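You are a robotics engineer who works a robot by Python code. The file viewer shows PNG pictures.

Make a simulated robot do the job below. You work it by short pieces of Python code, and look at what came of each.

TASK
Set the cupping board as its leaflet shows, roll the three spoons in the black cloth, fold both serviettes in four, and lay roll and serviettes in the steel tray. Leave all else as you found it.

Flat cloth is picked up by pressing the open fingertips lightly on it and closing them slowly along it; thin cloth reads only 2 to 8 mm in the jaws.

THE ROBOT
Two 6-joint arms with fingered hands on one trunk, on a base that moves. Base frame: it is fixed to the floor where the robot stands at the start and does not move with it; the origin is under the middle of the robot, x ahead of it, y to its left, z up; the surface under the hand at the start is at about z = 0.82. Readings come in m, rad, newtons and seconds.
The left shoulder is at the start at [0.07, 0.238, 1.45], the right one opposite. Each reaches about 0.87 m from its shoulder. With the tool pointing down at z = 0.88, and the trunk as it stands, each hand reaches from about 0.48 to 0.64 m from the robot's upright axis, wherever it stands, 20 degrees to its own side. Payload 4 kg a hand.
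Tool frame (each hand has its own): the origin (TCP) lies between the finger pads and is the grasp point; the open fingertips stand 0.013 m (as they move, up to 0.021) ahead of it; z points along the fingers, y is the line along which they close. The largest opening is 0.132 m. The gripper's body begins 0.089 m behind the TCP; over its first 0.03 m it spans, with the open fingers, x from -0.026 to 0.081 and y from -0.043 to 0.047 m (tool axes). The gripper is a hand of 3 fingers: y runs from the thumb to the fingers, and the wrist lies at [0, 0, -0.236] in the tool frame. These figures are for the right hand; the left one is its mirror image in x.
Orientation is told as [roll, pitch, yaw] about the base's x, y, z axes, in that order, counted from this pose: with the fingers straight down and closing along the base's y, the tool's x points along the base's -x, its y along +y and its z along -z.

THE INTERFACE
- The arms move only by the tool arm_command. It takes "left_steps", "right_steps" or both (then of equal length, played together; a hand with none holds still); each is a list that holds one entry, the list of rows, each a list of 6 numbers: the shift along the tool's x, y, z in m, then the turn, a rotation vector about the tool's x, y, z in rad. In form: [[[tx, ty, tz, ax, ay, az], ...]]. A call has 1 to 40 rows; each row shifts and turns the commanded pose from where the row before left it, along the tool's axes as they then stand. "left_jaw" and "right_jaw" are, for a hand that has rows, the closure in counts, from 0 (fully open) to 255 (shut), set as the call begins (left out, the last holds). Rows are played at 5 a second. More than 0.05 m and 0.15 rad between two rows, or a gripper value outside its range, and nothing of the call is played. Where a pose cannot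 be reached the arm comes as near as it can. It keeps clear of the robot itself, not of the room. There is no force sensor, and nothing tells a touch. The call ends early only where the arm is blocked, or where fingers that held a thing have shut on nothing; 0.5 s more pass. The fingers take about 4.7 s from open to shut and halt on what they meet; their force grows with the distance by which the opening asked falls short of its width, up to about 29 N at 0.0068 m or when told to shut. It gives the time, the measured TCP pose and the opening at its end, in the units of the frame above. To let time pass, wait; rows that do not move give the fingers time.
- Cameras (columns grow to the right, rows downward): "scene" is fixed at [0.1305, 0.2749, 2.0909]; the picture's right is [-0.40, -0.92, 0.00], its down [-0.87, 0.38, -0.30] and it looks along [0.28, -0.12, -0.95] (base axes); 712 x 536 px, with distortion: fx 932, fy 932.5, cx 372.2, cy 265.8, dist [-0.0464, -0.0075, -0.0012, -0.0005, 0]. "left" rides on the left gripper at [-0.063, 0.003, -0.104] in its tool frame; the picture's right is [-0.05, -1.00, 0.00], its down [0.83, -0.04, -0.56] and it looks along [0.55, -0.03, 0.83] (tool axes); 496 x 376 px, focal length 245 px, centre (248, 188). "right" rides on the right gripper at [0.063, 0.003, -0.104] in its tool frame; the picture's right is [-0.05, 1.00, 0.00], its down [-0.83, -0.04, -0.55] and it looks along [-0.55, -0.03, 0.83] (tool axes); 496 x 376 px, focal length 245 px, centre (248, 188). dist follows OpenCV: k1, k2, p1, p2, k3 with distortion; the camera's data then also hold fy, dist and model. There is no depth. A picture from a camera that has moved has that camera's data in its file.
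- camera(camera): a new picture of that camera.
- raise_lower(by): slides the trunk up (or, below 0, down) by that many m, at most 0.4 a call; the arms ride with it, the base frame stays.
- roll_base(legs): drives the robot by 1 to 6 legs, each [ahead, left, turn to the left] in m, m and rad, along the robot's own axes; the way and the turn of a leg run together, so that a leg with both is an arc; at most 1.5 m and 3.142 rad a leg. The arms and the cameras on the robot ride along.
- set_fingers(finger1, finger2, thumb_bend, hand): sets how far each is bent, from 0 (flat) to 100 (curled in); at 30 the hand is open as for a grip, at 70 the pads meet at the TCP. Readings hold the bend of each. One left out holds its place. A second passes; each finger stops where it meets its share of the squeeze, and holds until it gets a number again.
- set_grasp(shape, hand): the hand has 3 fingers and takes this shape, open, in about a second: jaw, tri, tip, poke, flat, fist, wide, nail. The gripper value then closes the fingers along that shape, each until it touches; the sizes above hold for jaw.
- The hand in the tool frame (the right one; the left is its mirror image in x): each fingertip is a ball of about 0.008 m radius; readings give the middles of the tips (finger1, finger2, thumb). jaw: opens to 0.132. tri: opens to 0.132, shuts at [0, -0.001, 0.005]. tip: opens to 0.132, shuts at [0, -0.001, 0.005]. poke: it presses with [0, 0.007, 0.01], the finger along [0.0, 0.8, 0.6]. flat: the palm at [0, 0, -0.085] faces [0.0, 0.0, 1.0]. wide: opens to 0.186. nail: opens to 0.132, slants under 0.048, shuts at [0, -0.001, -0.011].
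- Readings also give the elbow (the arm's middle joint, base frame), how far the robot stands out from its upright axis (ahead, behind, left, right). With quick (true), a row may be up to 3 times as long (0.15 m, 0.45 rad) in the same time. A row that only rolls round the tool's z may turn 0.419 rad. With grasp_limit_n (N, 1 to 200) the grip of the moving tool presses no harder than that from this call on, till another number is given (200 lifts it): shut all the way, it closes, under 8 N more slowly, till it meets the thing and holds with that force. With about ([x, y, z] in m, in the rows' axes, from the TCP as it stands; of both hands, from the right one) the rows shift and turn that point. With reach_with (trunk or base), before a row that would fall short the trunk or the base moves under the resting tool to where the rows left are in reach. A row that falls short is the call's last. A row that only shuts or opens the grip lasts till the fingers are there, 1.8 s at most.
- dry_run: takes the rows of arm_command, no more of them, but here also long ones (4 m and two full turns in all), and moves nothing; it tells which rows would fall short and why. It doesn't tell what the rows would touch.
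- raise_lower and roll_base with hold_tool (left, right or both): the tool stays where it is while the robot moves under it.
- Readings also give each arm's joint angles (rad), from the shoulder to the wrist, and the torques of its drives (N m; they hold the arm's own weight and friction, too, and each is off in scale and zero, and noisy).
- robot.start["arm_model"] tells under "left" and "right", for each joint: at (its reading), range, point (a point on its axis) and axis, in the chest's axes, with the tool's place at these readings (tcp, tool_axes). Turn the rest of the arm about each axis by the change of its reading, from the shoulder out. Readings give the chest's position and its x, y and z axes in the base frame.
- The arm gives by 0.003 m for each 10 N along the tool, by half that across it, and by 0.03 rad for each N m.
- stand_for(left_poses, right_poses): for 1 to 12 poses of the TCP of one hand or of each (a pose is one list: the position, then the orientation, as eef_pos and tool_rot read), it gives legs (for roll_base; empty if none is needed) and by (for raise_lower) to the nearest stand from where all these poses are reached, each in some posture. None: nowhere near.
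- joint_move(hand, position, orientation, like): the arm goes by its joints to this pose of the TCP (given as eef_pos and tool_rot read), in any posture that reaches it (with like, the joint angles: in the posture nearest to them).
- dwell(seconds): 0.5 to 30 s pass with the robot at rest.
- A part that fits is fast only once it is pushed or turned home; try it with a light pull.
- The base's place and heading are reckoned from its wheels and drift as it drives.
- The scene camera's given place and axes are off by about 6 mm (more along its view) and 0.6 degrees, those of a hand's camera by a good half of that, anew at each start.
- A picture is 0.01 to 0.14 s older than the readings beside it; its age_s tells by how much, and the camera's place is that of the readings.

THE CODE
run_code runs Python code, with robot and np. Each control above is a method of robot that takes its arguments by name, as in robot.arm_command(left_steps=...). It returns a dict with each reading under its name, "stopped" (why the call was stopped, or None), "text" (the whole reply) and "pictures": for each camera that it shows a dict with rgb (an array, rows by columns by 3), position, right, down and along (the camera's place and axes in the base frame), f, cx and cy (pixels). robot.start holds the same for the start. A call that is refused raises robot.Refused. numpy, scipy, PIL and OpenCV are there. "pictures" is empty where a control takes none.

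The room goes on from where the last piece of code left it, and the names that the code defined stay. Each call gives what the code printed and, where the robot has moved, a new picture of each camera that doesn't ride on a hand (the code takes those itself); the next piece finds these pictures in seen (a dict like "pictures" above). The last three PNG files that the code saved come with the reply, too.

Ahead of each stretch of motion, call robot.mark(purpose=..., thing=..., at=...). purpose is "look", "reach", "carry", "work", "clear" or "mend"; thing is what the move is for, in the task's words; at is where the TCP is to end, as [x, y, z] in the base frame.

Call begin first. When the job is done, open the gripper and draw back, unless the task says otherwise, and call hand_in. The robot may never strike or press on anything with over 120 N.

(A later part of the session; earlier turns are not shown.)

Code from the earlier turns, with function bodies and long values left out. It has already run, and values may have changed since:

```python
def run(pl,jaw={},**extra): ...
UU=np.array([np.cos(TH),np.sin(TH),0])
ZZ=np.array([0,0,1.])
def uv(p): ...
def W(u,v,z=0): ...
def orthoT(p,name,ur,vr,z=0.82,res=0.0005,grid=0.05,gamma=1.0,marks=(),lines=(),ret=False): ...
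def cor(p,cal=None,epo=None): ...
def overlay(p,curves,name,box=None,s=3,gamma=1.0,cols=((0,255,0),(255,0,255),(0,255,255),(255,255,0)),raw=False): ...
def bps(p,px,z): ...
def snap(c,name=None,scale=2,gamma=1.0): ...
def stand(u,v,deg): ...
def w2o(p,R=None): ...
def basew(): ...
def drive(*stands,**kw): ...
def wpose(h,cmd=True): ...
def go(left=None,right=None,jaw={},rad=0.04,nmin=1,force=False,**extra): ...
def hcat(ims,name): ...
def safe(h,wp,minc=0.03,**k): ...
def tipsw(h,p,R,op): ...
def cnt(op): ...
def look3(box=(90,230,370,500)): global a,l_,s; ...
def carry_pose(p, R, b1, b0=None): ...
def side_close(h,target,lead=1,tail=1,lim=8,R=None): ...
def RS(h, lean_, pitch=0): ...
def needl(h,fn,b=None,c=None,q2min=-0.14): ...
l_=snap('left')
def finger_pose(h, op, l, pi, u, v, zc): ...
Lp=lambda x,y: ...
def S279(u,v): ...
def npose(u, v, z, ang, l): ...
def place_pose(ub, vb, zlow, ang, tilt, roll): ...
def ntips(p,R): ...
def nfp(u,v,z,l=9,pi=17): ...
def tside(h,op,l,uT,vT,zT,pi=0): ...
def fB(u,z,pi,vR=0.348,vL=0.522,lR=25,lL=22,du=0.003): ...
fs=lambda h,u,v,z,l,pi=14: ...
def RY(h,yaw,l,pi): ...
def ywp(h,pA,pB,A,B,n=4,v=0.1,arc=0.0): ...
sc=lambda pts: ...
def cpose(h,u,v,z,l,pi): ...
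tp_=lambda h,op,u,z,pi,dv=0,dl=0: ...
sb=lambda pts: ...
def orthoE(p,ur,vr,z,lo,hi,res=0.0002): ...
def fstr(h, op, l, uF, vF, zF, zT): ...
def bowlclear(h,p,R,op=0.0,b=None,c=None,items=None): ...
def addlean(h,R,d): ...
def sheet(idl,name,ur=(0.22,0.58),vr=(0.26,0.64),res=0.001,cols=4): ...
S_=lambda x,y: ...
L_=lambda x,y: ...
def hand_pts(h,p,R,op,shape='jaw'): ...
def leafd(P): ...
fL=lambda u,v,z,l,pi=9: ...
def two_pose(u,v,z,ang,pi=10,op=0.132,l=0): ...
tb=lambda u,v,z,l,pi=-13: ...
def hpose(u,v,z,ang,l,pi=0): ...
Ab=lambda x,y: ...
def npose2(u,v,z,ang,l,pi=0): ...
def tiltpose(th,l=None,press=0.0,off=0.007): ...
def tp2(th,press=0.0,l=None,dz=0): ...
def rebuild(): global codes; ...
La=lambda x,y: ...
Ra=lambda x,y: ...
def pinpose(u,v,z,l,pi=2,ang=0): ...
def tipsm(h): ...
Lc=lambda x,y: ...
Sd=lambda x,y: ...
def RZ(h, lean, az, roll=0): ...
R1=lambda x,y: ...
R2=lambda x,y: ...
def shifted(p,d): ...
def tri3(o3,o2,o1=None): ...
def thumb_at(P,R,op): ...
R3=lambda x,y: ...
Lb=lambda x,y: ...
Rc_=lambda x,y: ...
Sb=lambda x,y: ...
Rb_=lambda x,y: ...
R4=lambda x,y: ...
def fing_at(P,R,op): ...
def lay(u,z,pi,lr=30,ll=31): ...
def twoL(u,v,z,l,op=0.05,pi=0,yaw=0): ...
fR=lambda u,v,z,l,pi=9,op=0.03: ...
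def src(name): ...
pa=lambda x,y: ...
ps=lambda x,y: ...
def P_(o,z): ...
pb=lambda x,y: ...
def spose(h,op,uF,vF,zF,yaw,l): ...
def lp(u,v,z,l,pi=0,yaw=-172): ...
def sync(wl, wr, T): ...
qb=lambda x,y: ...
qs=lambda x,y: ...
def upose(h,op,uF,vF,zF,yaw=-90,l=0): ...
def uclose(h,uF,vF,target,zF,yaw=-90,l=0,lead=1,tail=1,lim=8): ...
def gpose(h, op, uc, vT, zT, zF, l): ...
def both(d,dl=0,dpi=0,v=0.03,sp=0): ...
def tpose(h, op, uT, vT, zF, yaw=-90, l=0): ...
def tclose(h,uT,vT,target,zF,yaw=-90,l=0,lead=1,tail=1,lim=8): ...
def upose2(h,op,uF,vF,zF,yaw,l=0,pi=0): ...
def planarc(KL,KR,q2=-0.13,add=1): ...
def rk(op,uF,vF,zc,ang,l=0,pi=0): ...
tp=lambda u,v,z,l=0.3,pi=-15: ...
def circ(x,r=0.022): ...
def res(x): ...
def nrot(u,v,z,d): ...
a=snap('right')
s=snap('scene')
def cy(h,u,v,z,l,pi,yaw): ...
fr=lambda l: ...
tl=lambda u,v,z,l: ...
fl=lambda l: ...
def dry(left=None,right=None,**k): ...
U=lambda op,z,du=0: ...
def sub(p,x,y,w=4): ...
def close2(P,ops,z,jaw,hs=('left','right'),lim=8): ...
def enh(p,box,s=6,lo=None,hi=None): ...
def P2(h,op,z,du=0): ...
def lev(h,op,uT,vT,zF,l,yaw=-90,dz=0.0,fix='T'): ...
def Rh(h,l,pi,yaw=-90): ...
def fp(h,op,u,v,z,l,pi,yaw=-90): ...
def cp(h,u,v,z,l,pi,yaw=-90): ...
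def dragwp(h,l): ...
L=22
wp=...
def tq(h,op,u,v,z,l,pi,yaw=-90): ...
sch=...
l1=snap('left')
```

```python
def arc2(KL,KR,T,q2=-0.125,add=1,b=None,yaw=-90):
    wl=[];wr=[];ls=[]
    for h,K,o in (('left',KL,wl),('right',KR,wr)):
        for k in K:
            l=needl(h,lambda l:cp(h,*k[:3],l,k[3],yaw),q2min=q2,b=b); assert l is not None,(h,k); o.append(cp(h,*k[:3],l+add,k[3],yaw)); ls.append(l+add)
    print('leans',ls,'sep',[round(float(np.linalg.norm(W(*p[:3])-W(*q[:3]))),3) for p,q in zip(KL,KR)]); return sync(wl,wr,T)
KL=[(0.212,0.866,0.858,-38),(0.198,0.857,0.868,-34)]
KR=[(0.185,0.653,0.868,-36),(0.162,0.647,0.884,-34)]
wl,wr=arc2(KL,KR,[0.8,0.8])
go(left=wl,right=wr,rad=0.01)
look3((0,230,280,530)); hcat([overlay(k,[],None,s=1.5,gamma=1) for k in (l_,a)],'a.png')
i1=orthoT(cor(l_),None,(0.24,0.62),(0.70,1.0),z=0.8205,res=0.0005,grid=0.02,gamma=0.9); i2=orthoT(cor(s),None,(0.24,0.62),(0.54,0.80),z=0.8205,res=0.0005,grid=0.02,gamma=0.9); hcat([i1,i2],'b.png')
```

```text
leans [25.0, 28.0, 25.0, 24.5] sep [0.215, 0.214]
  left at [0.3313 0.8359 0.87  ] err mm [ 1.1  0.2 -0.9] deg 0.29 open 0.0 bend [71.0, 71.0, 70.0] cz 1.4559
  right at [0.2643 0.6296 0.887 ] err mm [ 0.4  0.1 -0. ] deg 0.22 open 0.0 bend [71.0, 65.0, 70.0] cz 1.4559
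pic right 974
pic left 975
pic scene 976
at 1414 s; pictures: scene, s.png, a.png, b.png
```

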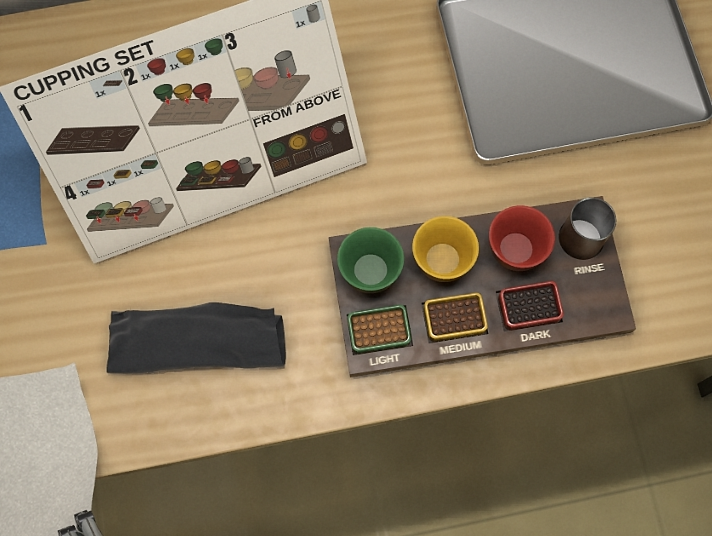

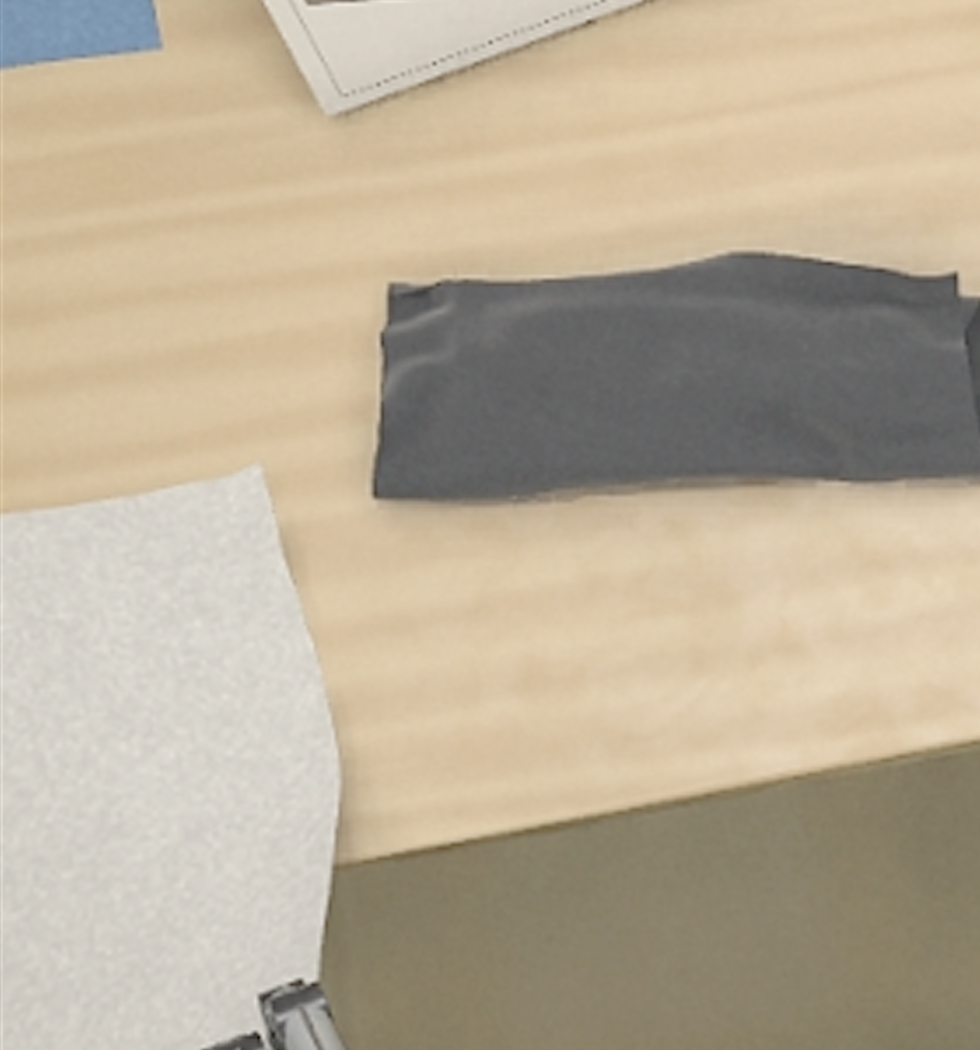

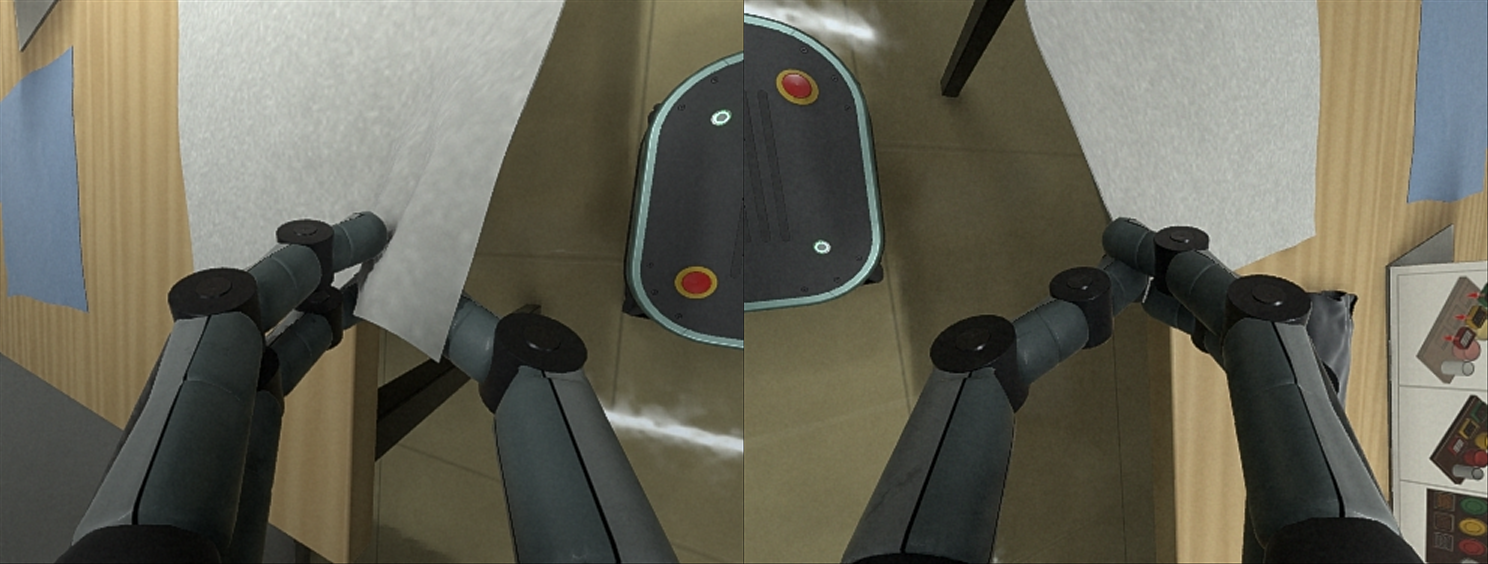

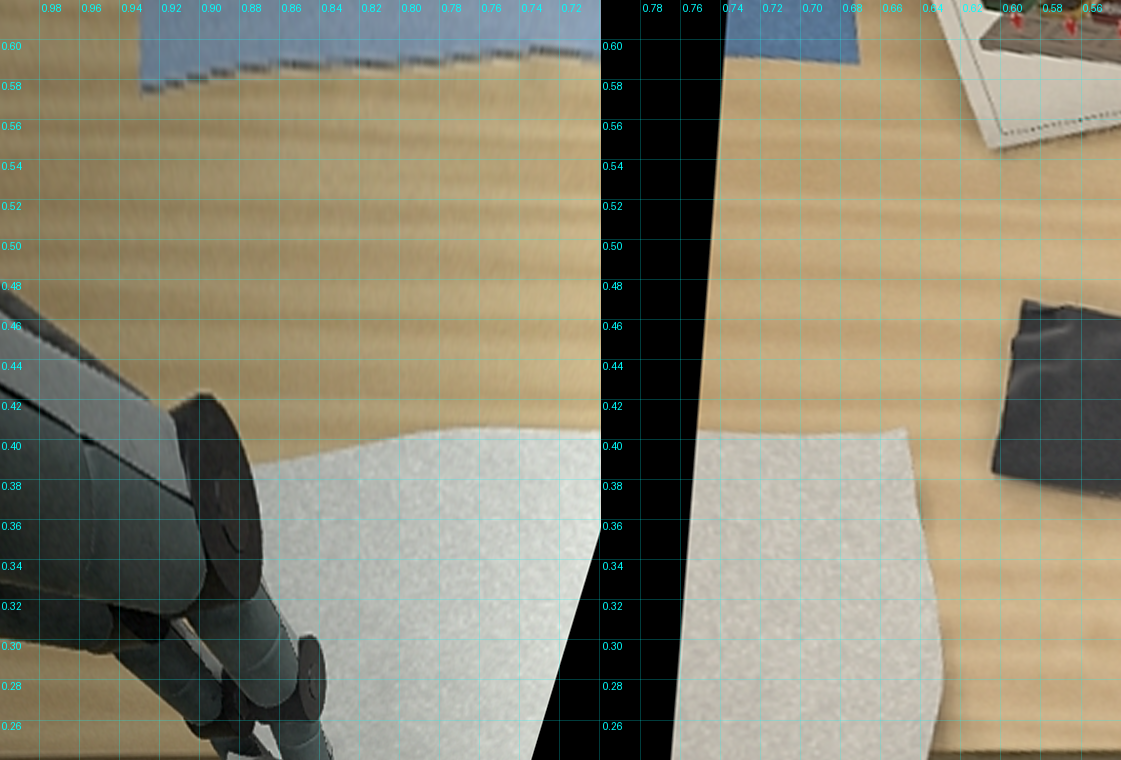

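```python
KL=[(0.208,0.859,0.884,-26),(0.224,0.863,0.897,-14)]
KR=[(0.188,0.650,0.912,-26),(0.226,0.655,0.930,-14)]
wl,wr=arc2(KL,KR,[0.6,0.7])
go(left=wl,right=wr,rad=0.01)
b0=uv(basew()); drive(stand(b0[0]+0.08,b0[1]+0.006,0))
for h in ('left','right'): p,R=wpose(h); c=p+0.004*R[:,2]; print(uv(c),c[2])
look3((0,230,280,530)); hcat([overlay(k,[],None,s=1.5,gamma=1) for k in (l_,a)],'a.png')
i1=orthoT(cor(l_),None,(0.20,0.50),(0.70,1.0),z=0.8205,res=0.0005,grid=0.02,gamma=0.9); i2=orthoT(cor(a),None,(0.20,0.50),(0.54,0.84),z=0.8205,res=0.0005,grid=0.02,gamma=0.9); hcat([i1,i2],'b.png')
```

```text
leans [28.0, 27.0, 26.5, 27.5] sep [0.212, 0.211]
  left at [0.3592 0.8375 0.8991] err mm [ 1.4 -0.2 -1.4] deg 0.31 open 0.0 bend [70.0, 71.0, 70.0] cz 1.4559
  right at [0.3307 0.6277 0.9335] err mm [ 1.1 -0.2  0.1] deg 0.10 open 0.0 bend [71.0, 65.0, 70.0] cz 1.4559
legs [[0.08  0.007 0.017]] stopped None now [-0.0405  0.7761] deg -0.1 ep 44 t 1417.8
[0.3079 0.8754] 0.8953354362225727
[0.3132 0.6672] 0.9292578867955087
pic right 977
pic left 978
pic scene 979
at 1418 s; pictures: scene, s.png, a.png, b.png
```

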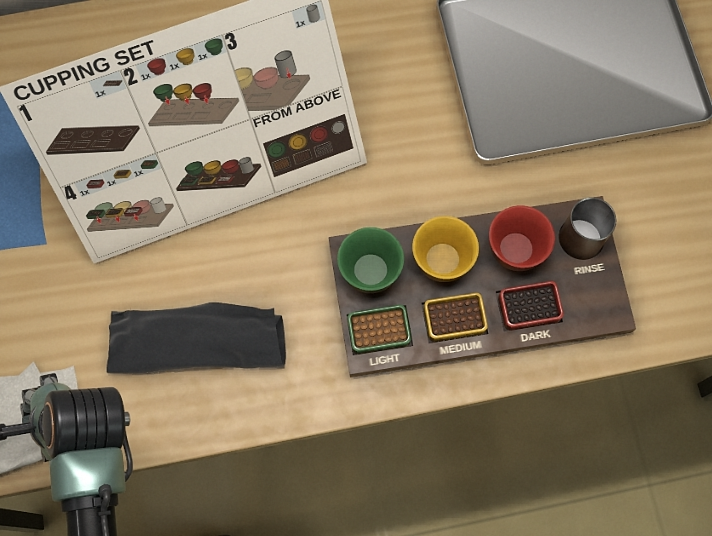

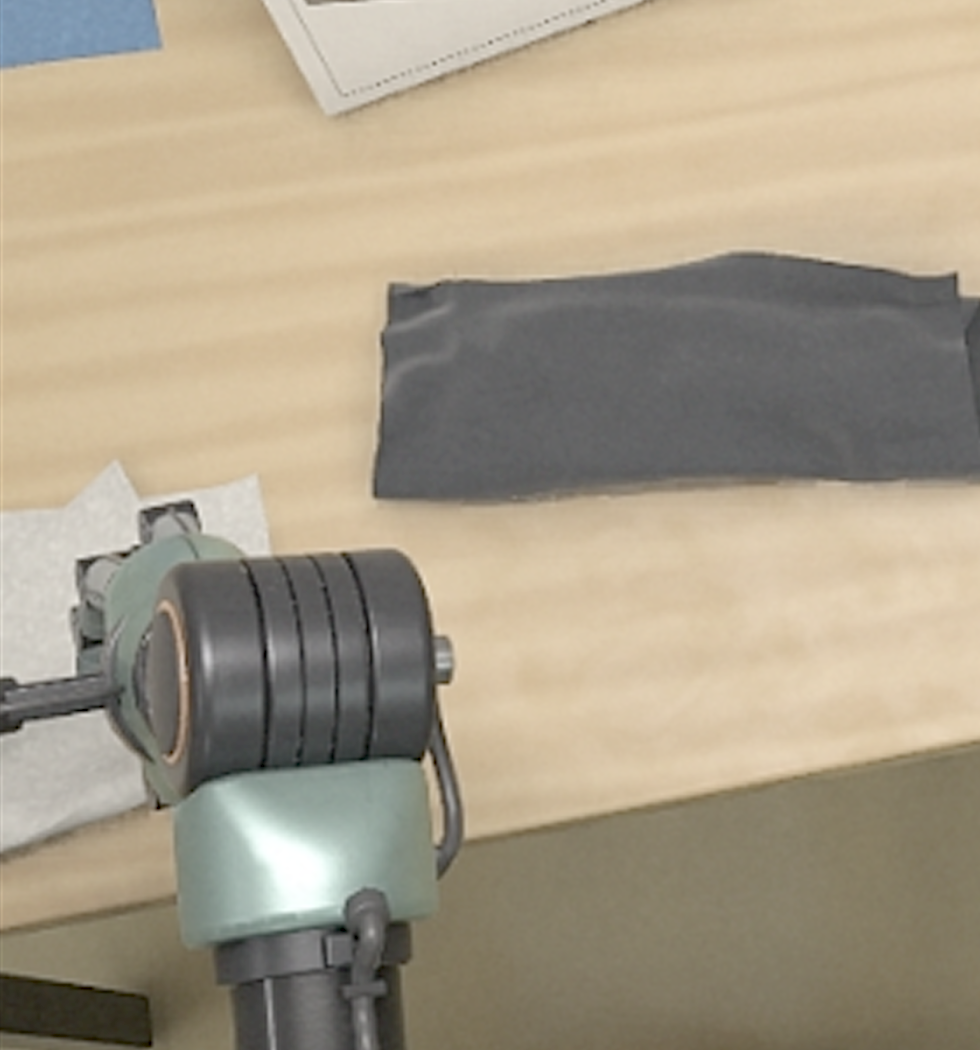

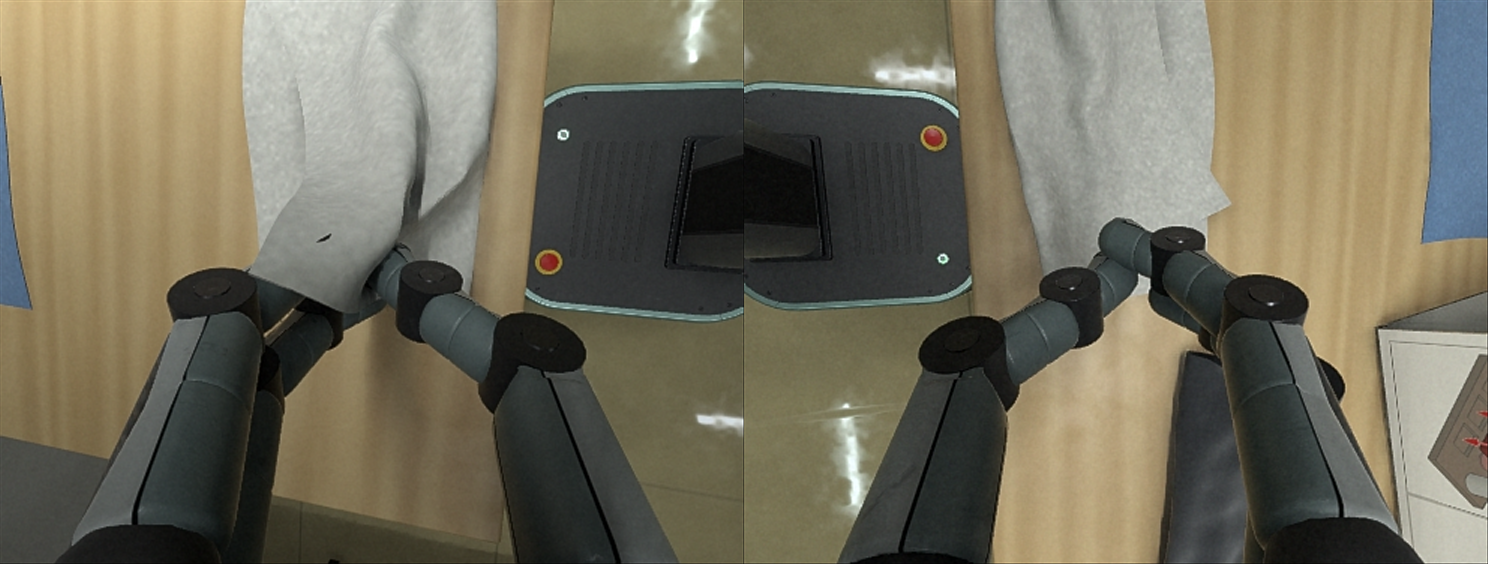

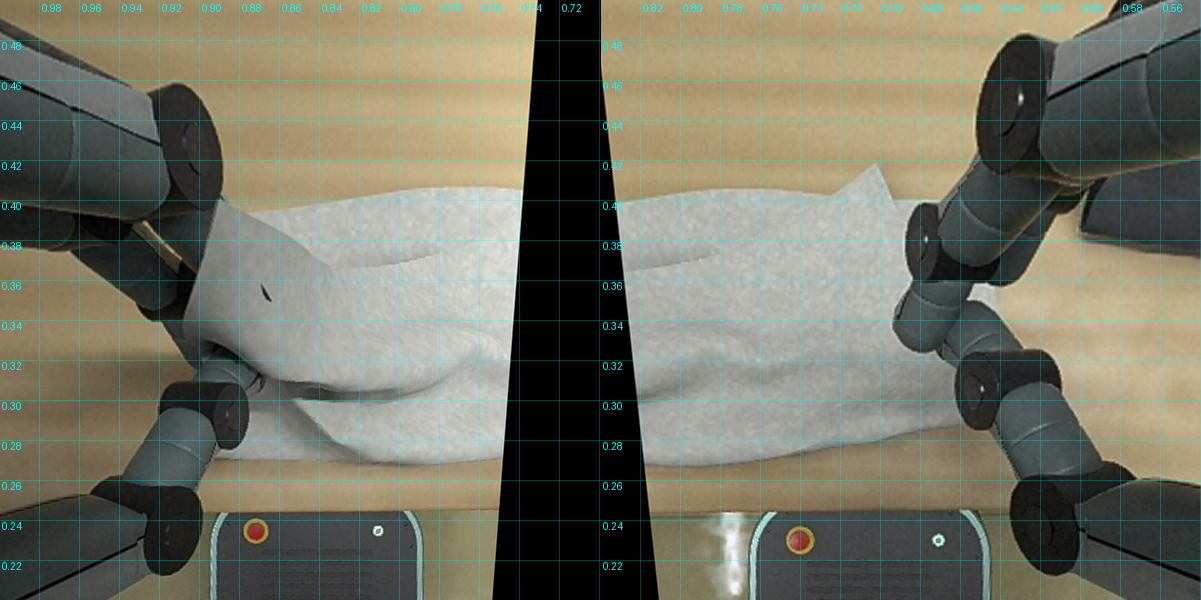

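```python
wl=[]
for k in [(0.328,0.876,0.878,5),(0.342,0.877,0.856,20),(0.347,0.877,0.843,28)]:
    l=needl('left',lambda l:cp('left',*k[:3],l,k[3]),q2min=-0.125)+1; wl.append((*cp('left',*k[:3],l,k[3]),0.035)); print(l,hand_pts('left',*wl[-1][:2],0.0)[:,2].min())
go(left=wl,right=[(*cp('right',0.315,0.625,0.93,20,-5),0.03)],rad=0.01)
look3((0,230,280,530)); hcat([overlay(k,[],None,s=1.5,gamma=1) for k in (l_,a)],'a.png')
i1=orthoT(cor(l_),None,(0.20,0.50),(0.70,1.0),z=0.8225,res=0.0005,grid=0.02,gamma=0.9); i2=orthoT(cor(a),None,(0.20,0.50),(0.54,0.84),z=0.8225,res=0.0005,grid=0.02,gamma=0.9); hcat([i1,i2],'b.png')
```

```text
24.5 0.8714388729484793
20.5 0.8484346074060911
18.0 0.8351303446999468
  left at [0.4828 0.8332 0.8476] err mm [-1.3  0.2  1.2] deg 0.22 open 0.0 bend [70.0, 72.0, 70.0] cz 1.4559
  right at [0.4122 0.5853 0.9346] err mm [-1.7 -0.6  0.9] deg 0.21 open 0.0 bend [72.0, 71.0, 71.0] cz 1.4559
pic right 980
pic left 981
pic scene 982
at 1421 s; pictures: scene, s.png, a.png, b.png
```

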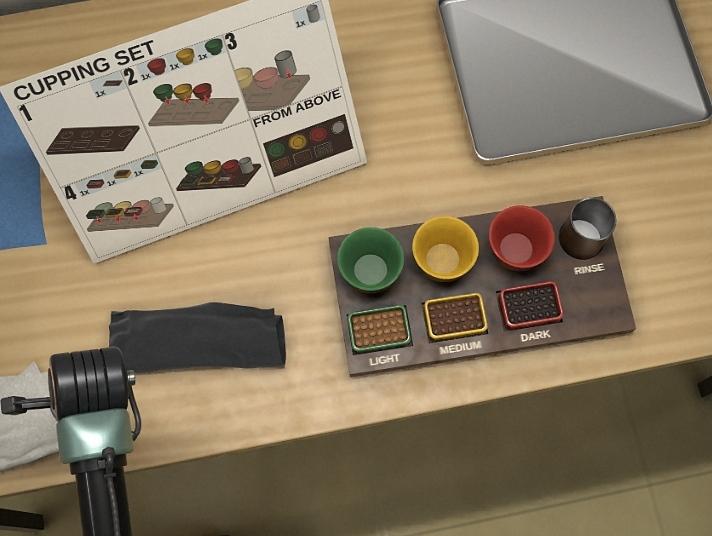

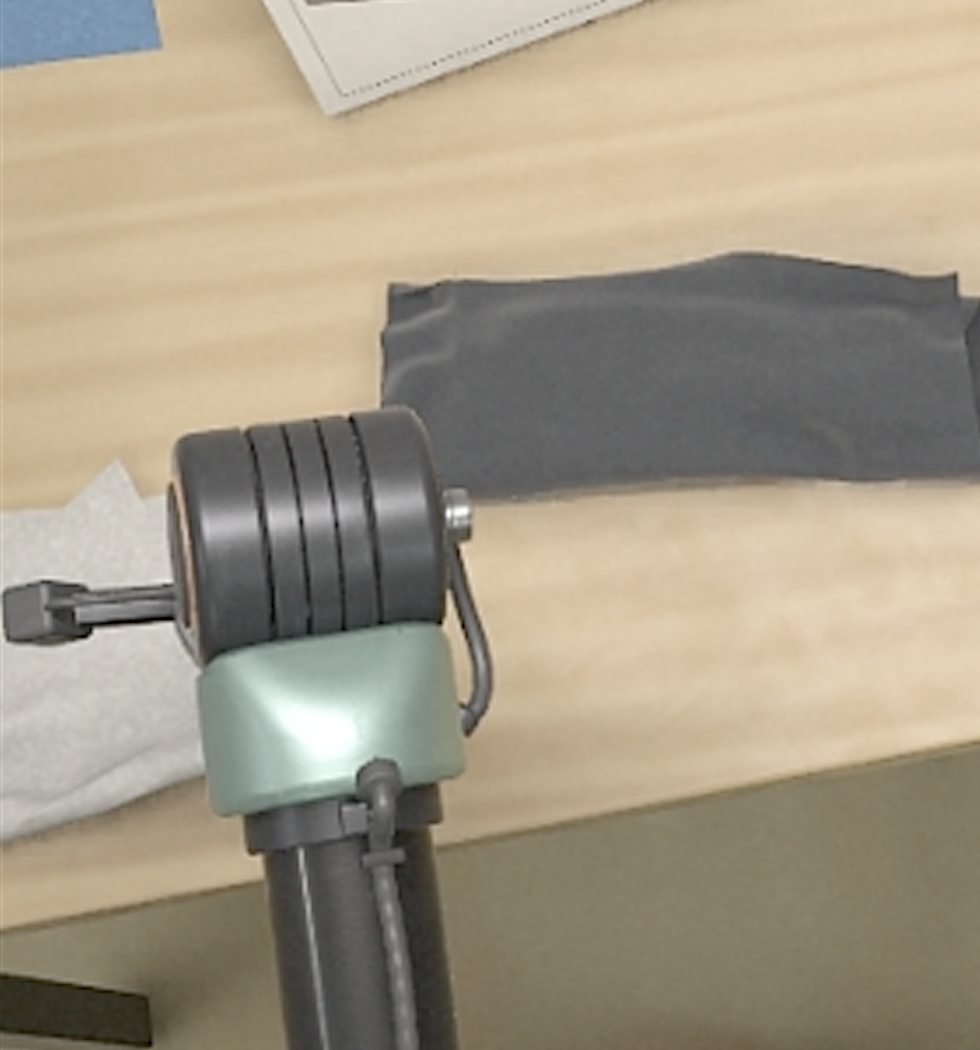

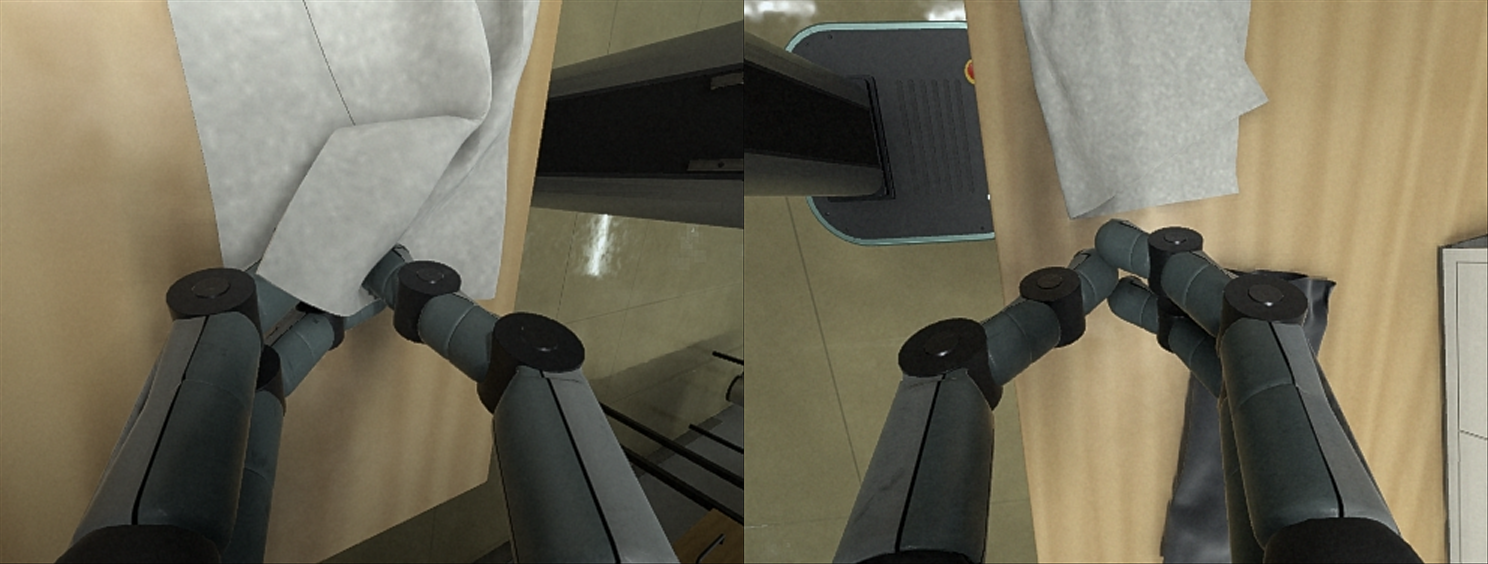

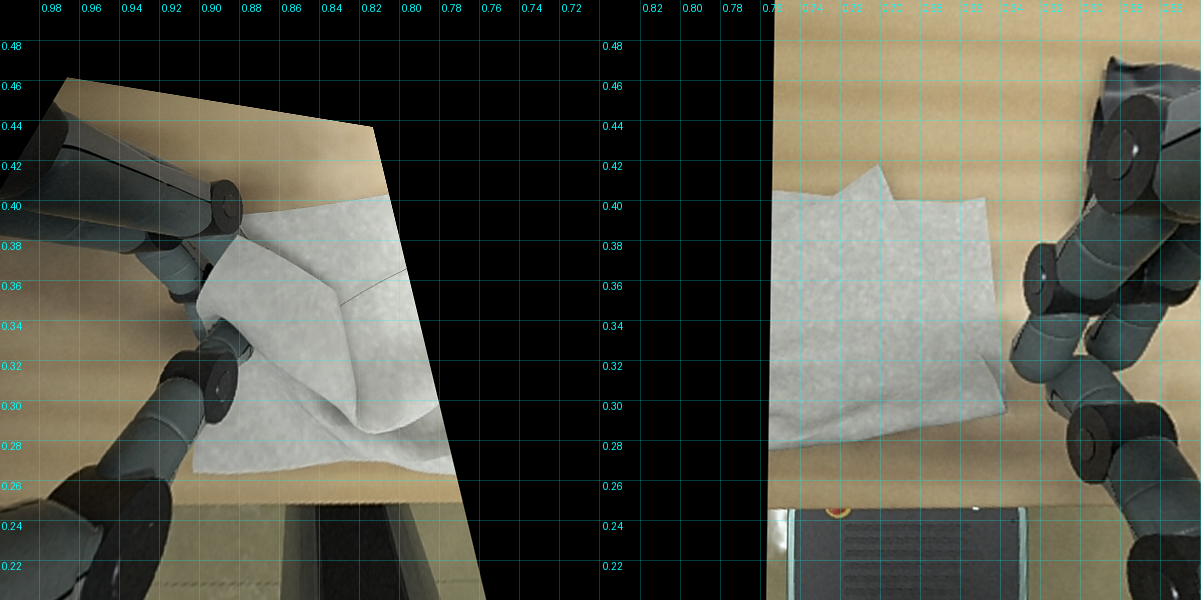

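```python
c0=uv(bps(a,np.array([sub(a,(1267-744)/1.5,101/1.5)]),0.8215)[0]); c1=uv(bps(a,np.array([sub(a,(1239-744)/1.5,192/1.5)]),0.8205)[0]); print(c0,c1)
F0=(c0[0]-0.0075,c0[1]+0.002)
robot.mark(purpose='mend',thing='white serviette (bring the upper corner onto the lower one)',at=[float(x) for x in w2o(W(0.39,0.66,0.84))])
l=needl('right',lambda l:fp('right',0.02,*F0,0.829,l,6),q2min=-0.125)+1; print(l)
wp=[(*fp('right',0.02,F0[0]-0.01,F0[1]-0.01,0.865,l,6),0.12),(*fp('right',0.02,*F0,0.838,l,6),0.06),(*fp('right',0.02,*F0,0.8290,l,6),0.02),(*fp('right',0.02,F0[0]+0.001,F0[1]-0.025,0.8290,l-2,6),0.03)]
safe('right',wp,op=0.02,rad=0.002)
go(right=wp,jaw={'right':cnt(0.02)},rad=0.002)
look3((0,230,280,530)); hcat([overlay(k,[],None,s=1.5,gamma=1) for k in (l_,a)],'a.png'); print(tipsm('right'))
i1=orthoT(cor(l_),None,(0.20,0.50),(0.70,1.0),z=0.8225,res=0.0005,grid=0.02,gamma=0.9); i2=orthoT(cor(a),None,(0.20,0.50),(0.54,0.84),z=0.8225,res=0.0005,grid=0.02,gamma=0.9); hcat([i1,i2],'b.png')
```

```text
[0.419  0.7018] [0.4026 0.6483]
30.5
right rows 15 margin 0.06 leaflet (0.086, 'f1', [0.396, 0.687])
  right at [0.5018 0.6369 0.8419] err mm [-1.3 -0.1  1. ] deg 0.28 open 0.0191 bend [64.0, 64.0, 64.0] cz 1.4559
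pic right 983
pic left 984
pic scene 985
[(0.4126, 0.7005, 0.8405), (0.4109, 0.6787, 0.8302), (0.3747, 0.6881, 0.8397)]
at 1424 s; pictures: scene, s.png, a.png, b.png
```

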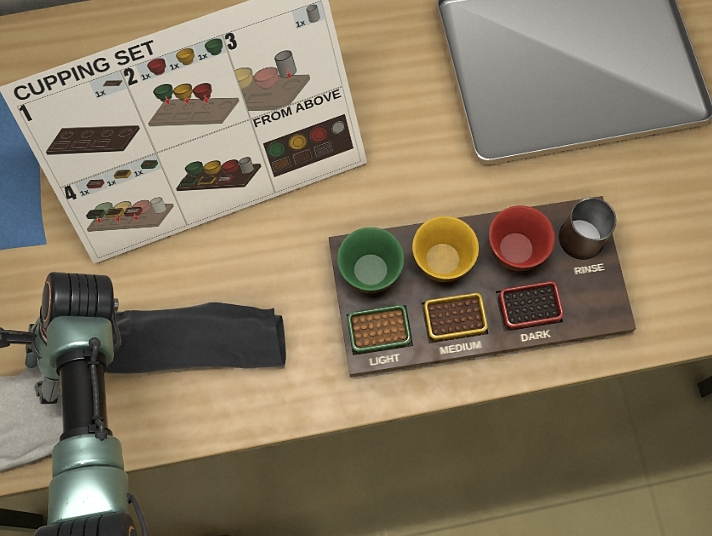

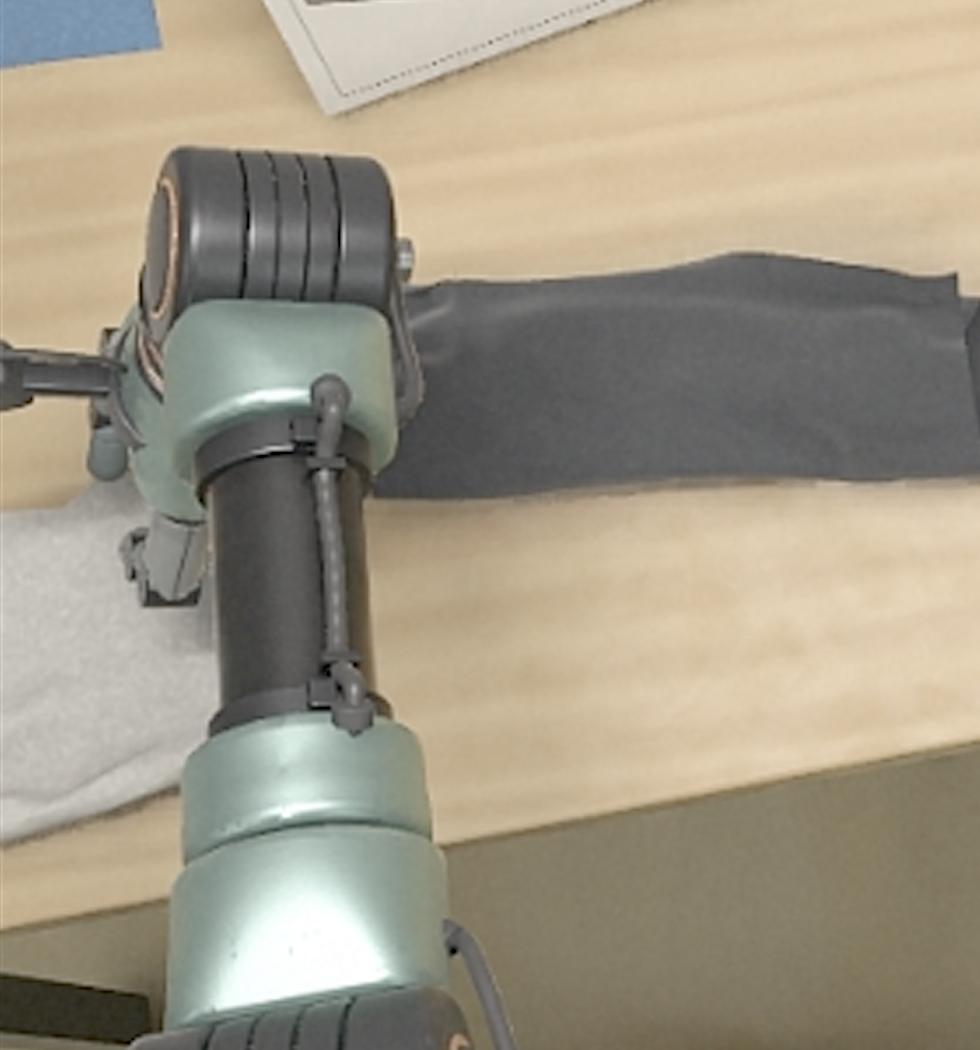

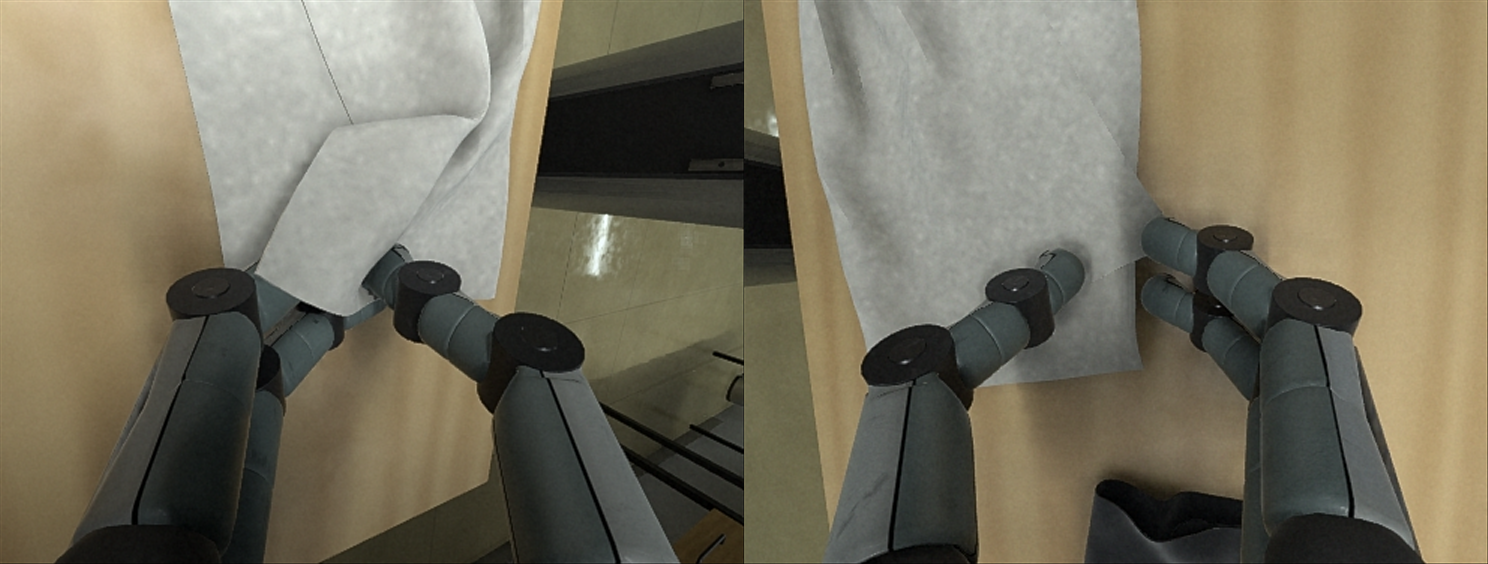

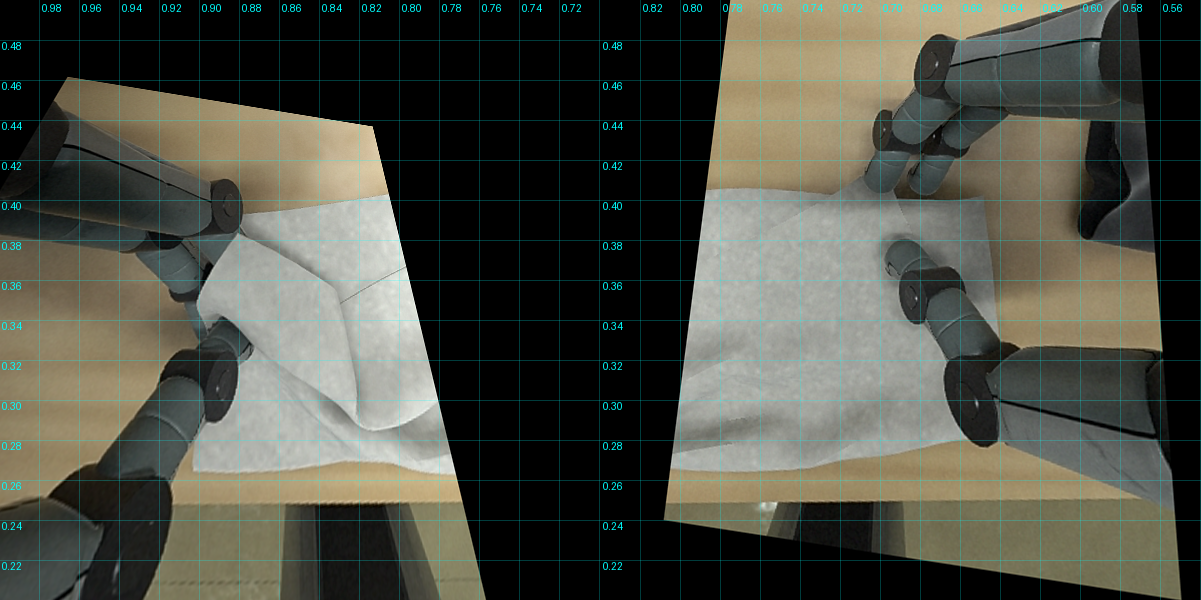

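```python
F0=(0.4070,0.7065)
wp=[(*fp('right',0.04,0.411,0.684,0.839,l-1,6),0.03),(*fp('right',0.06,*F0,0.839,l,5),0.02),(*fp('right',0.06,*F0,0.833,l,5),0.02)]
safe('right',wp,op=0.06,rad=0.002)
go(right=wp,jaw={'right':cnt(0.06)},rad=0.002,nmin=9)
a1=snap('right'); print(tipsm('right'))
go(right=[(*fp('right',0.06,*F0,0.8278,l,5),0.015),(*fp('right',0.06,F0[0]+0.001,F0[1]-0.022,0.8278,l-2,5),0.025)],rad=0.001)
look3((0,230,280,530)); hcat([overlay(k,[],None,s=1.5,gamma=1) for k in (a1,a)],'a.png'); print(tipsm('right'))
i1=orthoT(cor(l_),None,(0.20,0.50),(0.70,1.0),z=0.8225,res=0.0005,grid=0.02,gamma=0.9); i2=orthoT(cor(a),None,(0.20,0.50),(0.54,0.84),z=0.8225,res=0.0005,grid=0.02,gamma=0.9); hcat([i1,i2],'b.png')
```

```text
right rows 11 margin 0.04 leaflet (0.092, 'f1', [0.392, 0.689])
  right at [0.4803 0.6679 0.8484] err mm [-1.4  0.2  1.7] deg 0.22 open 0.059 bend [52.0, 52.0, 52.0] cz 1.4559
pic right 986
[(0.4067, 0.7275, 0.8465), (0.406, 0.7058, 0.8346), (0.3296, 0.7159, 0.8479)]
  right at [0.4776 0.6466 0.8437] err mm [-2.   0.5  2.5] deg 0.40 open 0.0587 bend [52.0, 52.0, 52.0] cz 1.4559
pic right 987
pic left 988
pic scene 989
[(0.407, 0.7061, 0.8415), (0.405, 0.6847, 0.8308), (0.33, 0.6943, 0.843)]
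at 1429 s; pictures: scene, s.png, a.png, b.png
```

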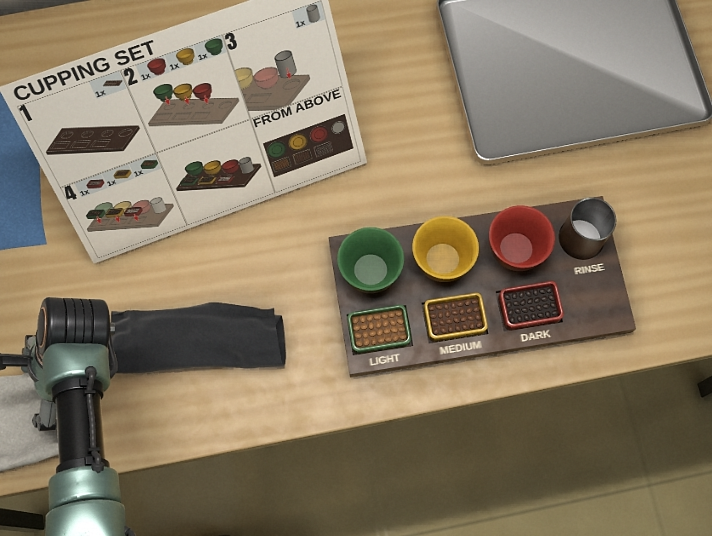

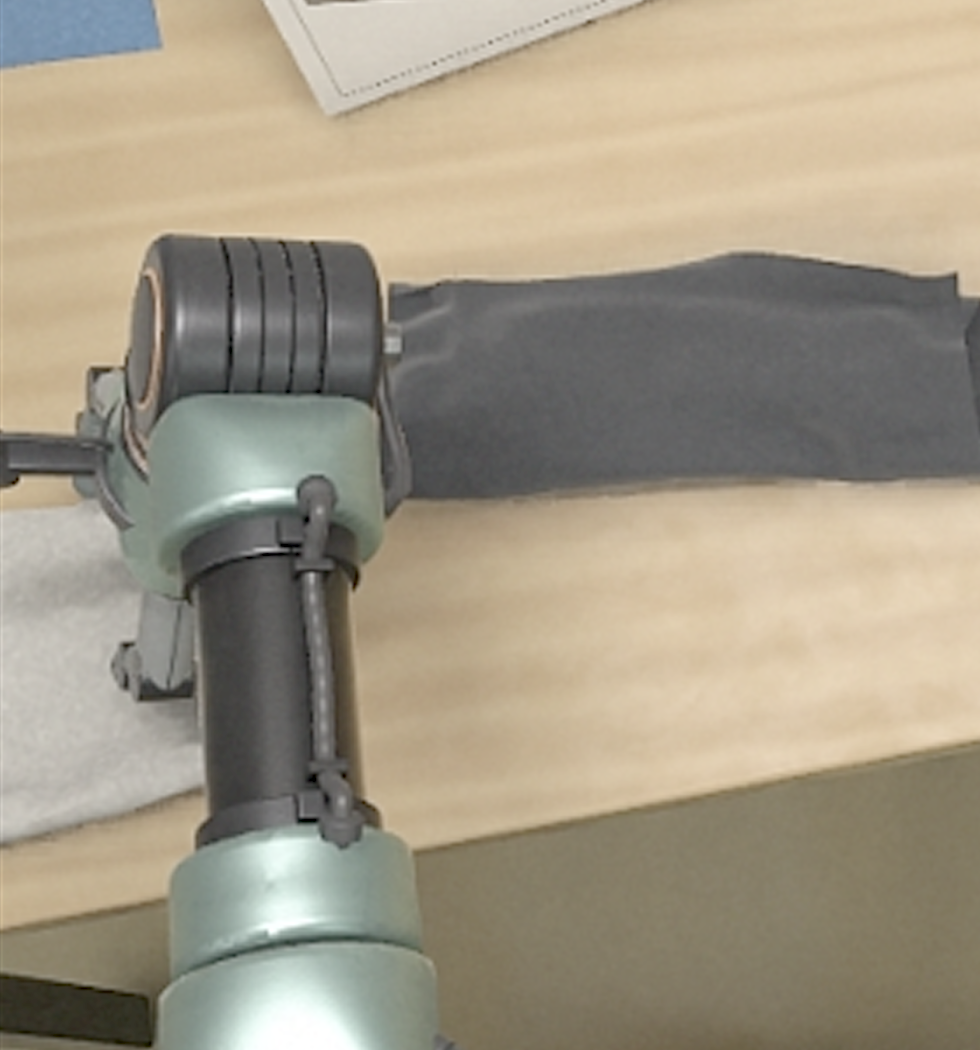

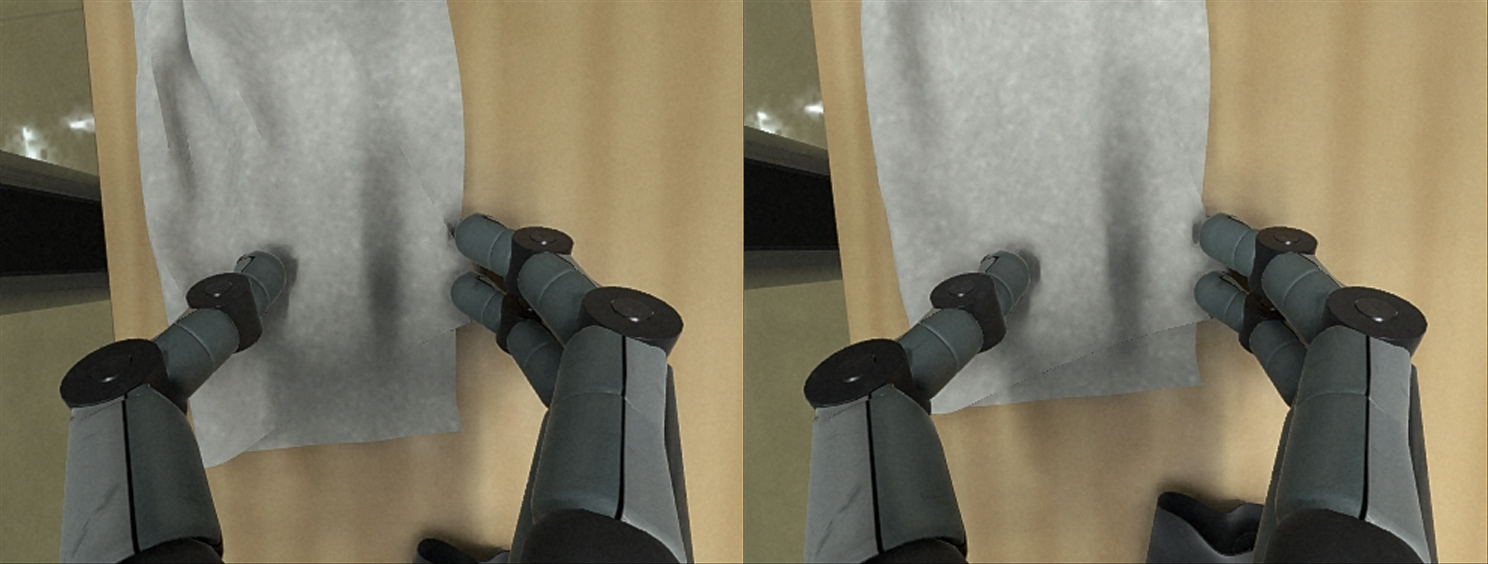

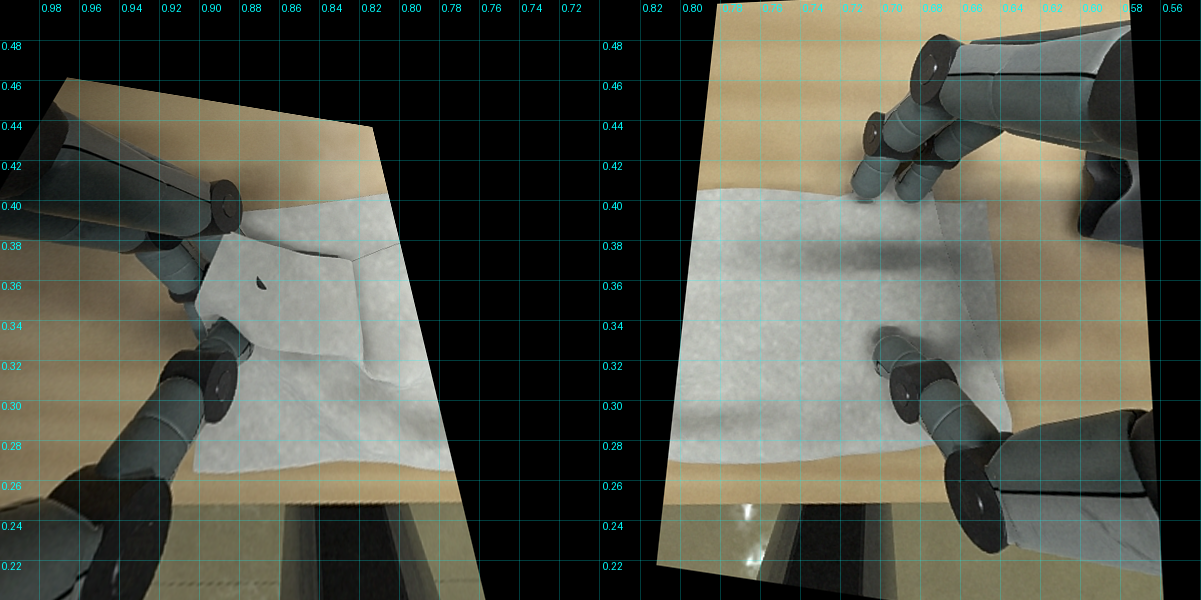

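```python
go(right=[(*fp('right',0.06,0.408,0.664,0.8280,l-4,5),0.025),(*fp('right',0.06,0.403,0.6575,0.8283,l-5,5),0.02)],rad=0.003)
look3((0,230,280,530)); hcat([overlay(k,[],None,s=1.5,gamma=1) for k in (l_,a)],'a.png'); print(tipsm('right'))
i1=orthoT(cor(l_),None,(0.20,0.50),(0.70,1.0),z=0.8225,res=0.0005,grid=0.02,gamma=0.9); i2=orthoT(cor(a),None,(0.20,0.50),(0.54,0.84),z=0.8225,res=0.0005,grid=0.02,gamma=0.9); hcat([i1,i2],'b.png')
```

```text
right at [0.4688 0.6209 0.8437] err mm [-2.   0.3  2.4] deg 0.51 open 0.0596 bend [52.0, 51.0, 52.0] cz 1.4559
pic right 990
pic left 991
pic scene 992
[(0.4019, 0.6794, 0.8409), (0.4026, 0.6582, 0.8297), (0.325, 0.6674, 0.8428)]
at 1431 s; pictures: scene, s.png, a.png, b.png
```

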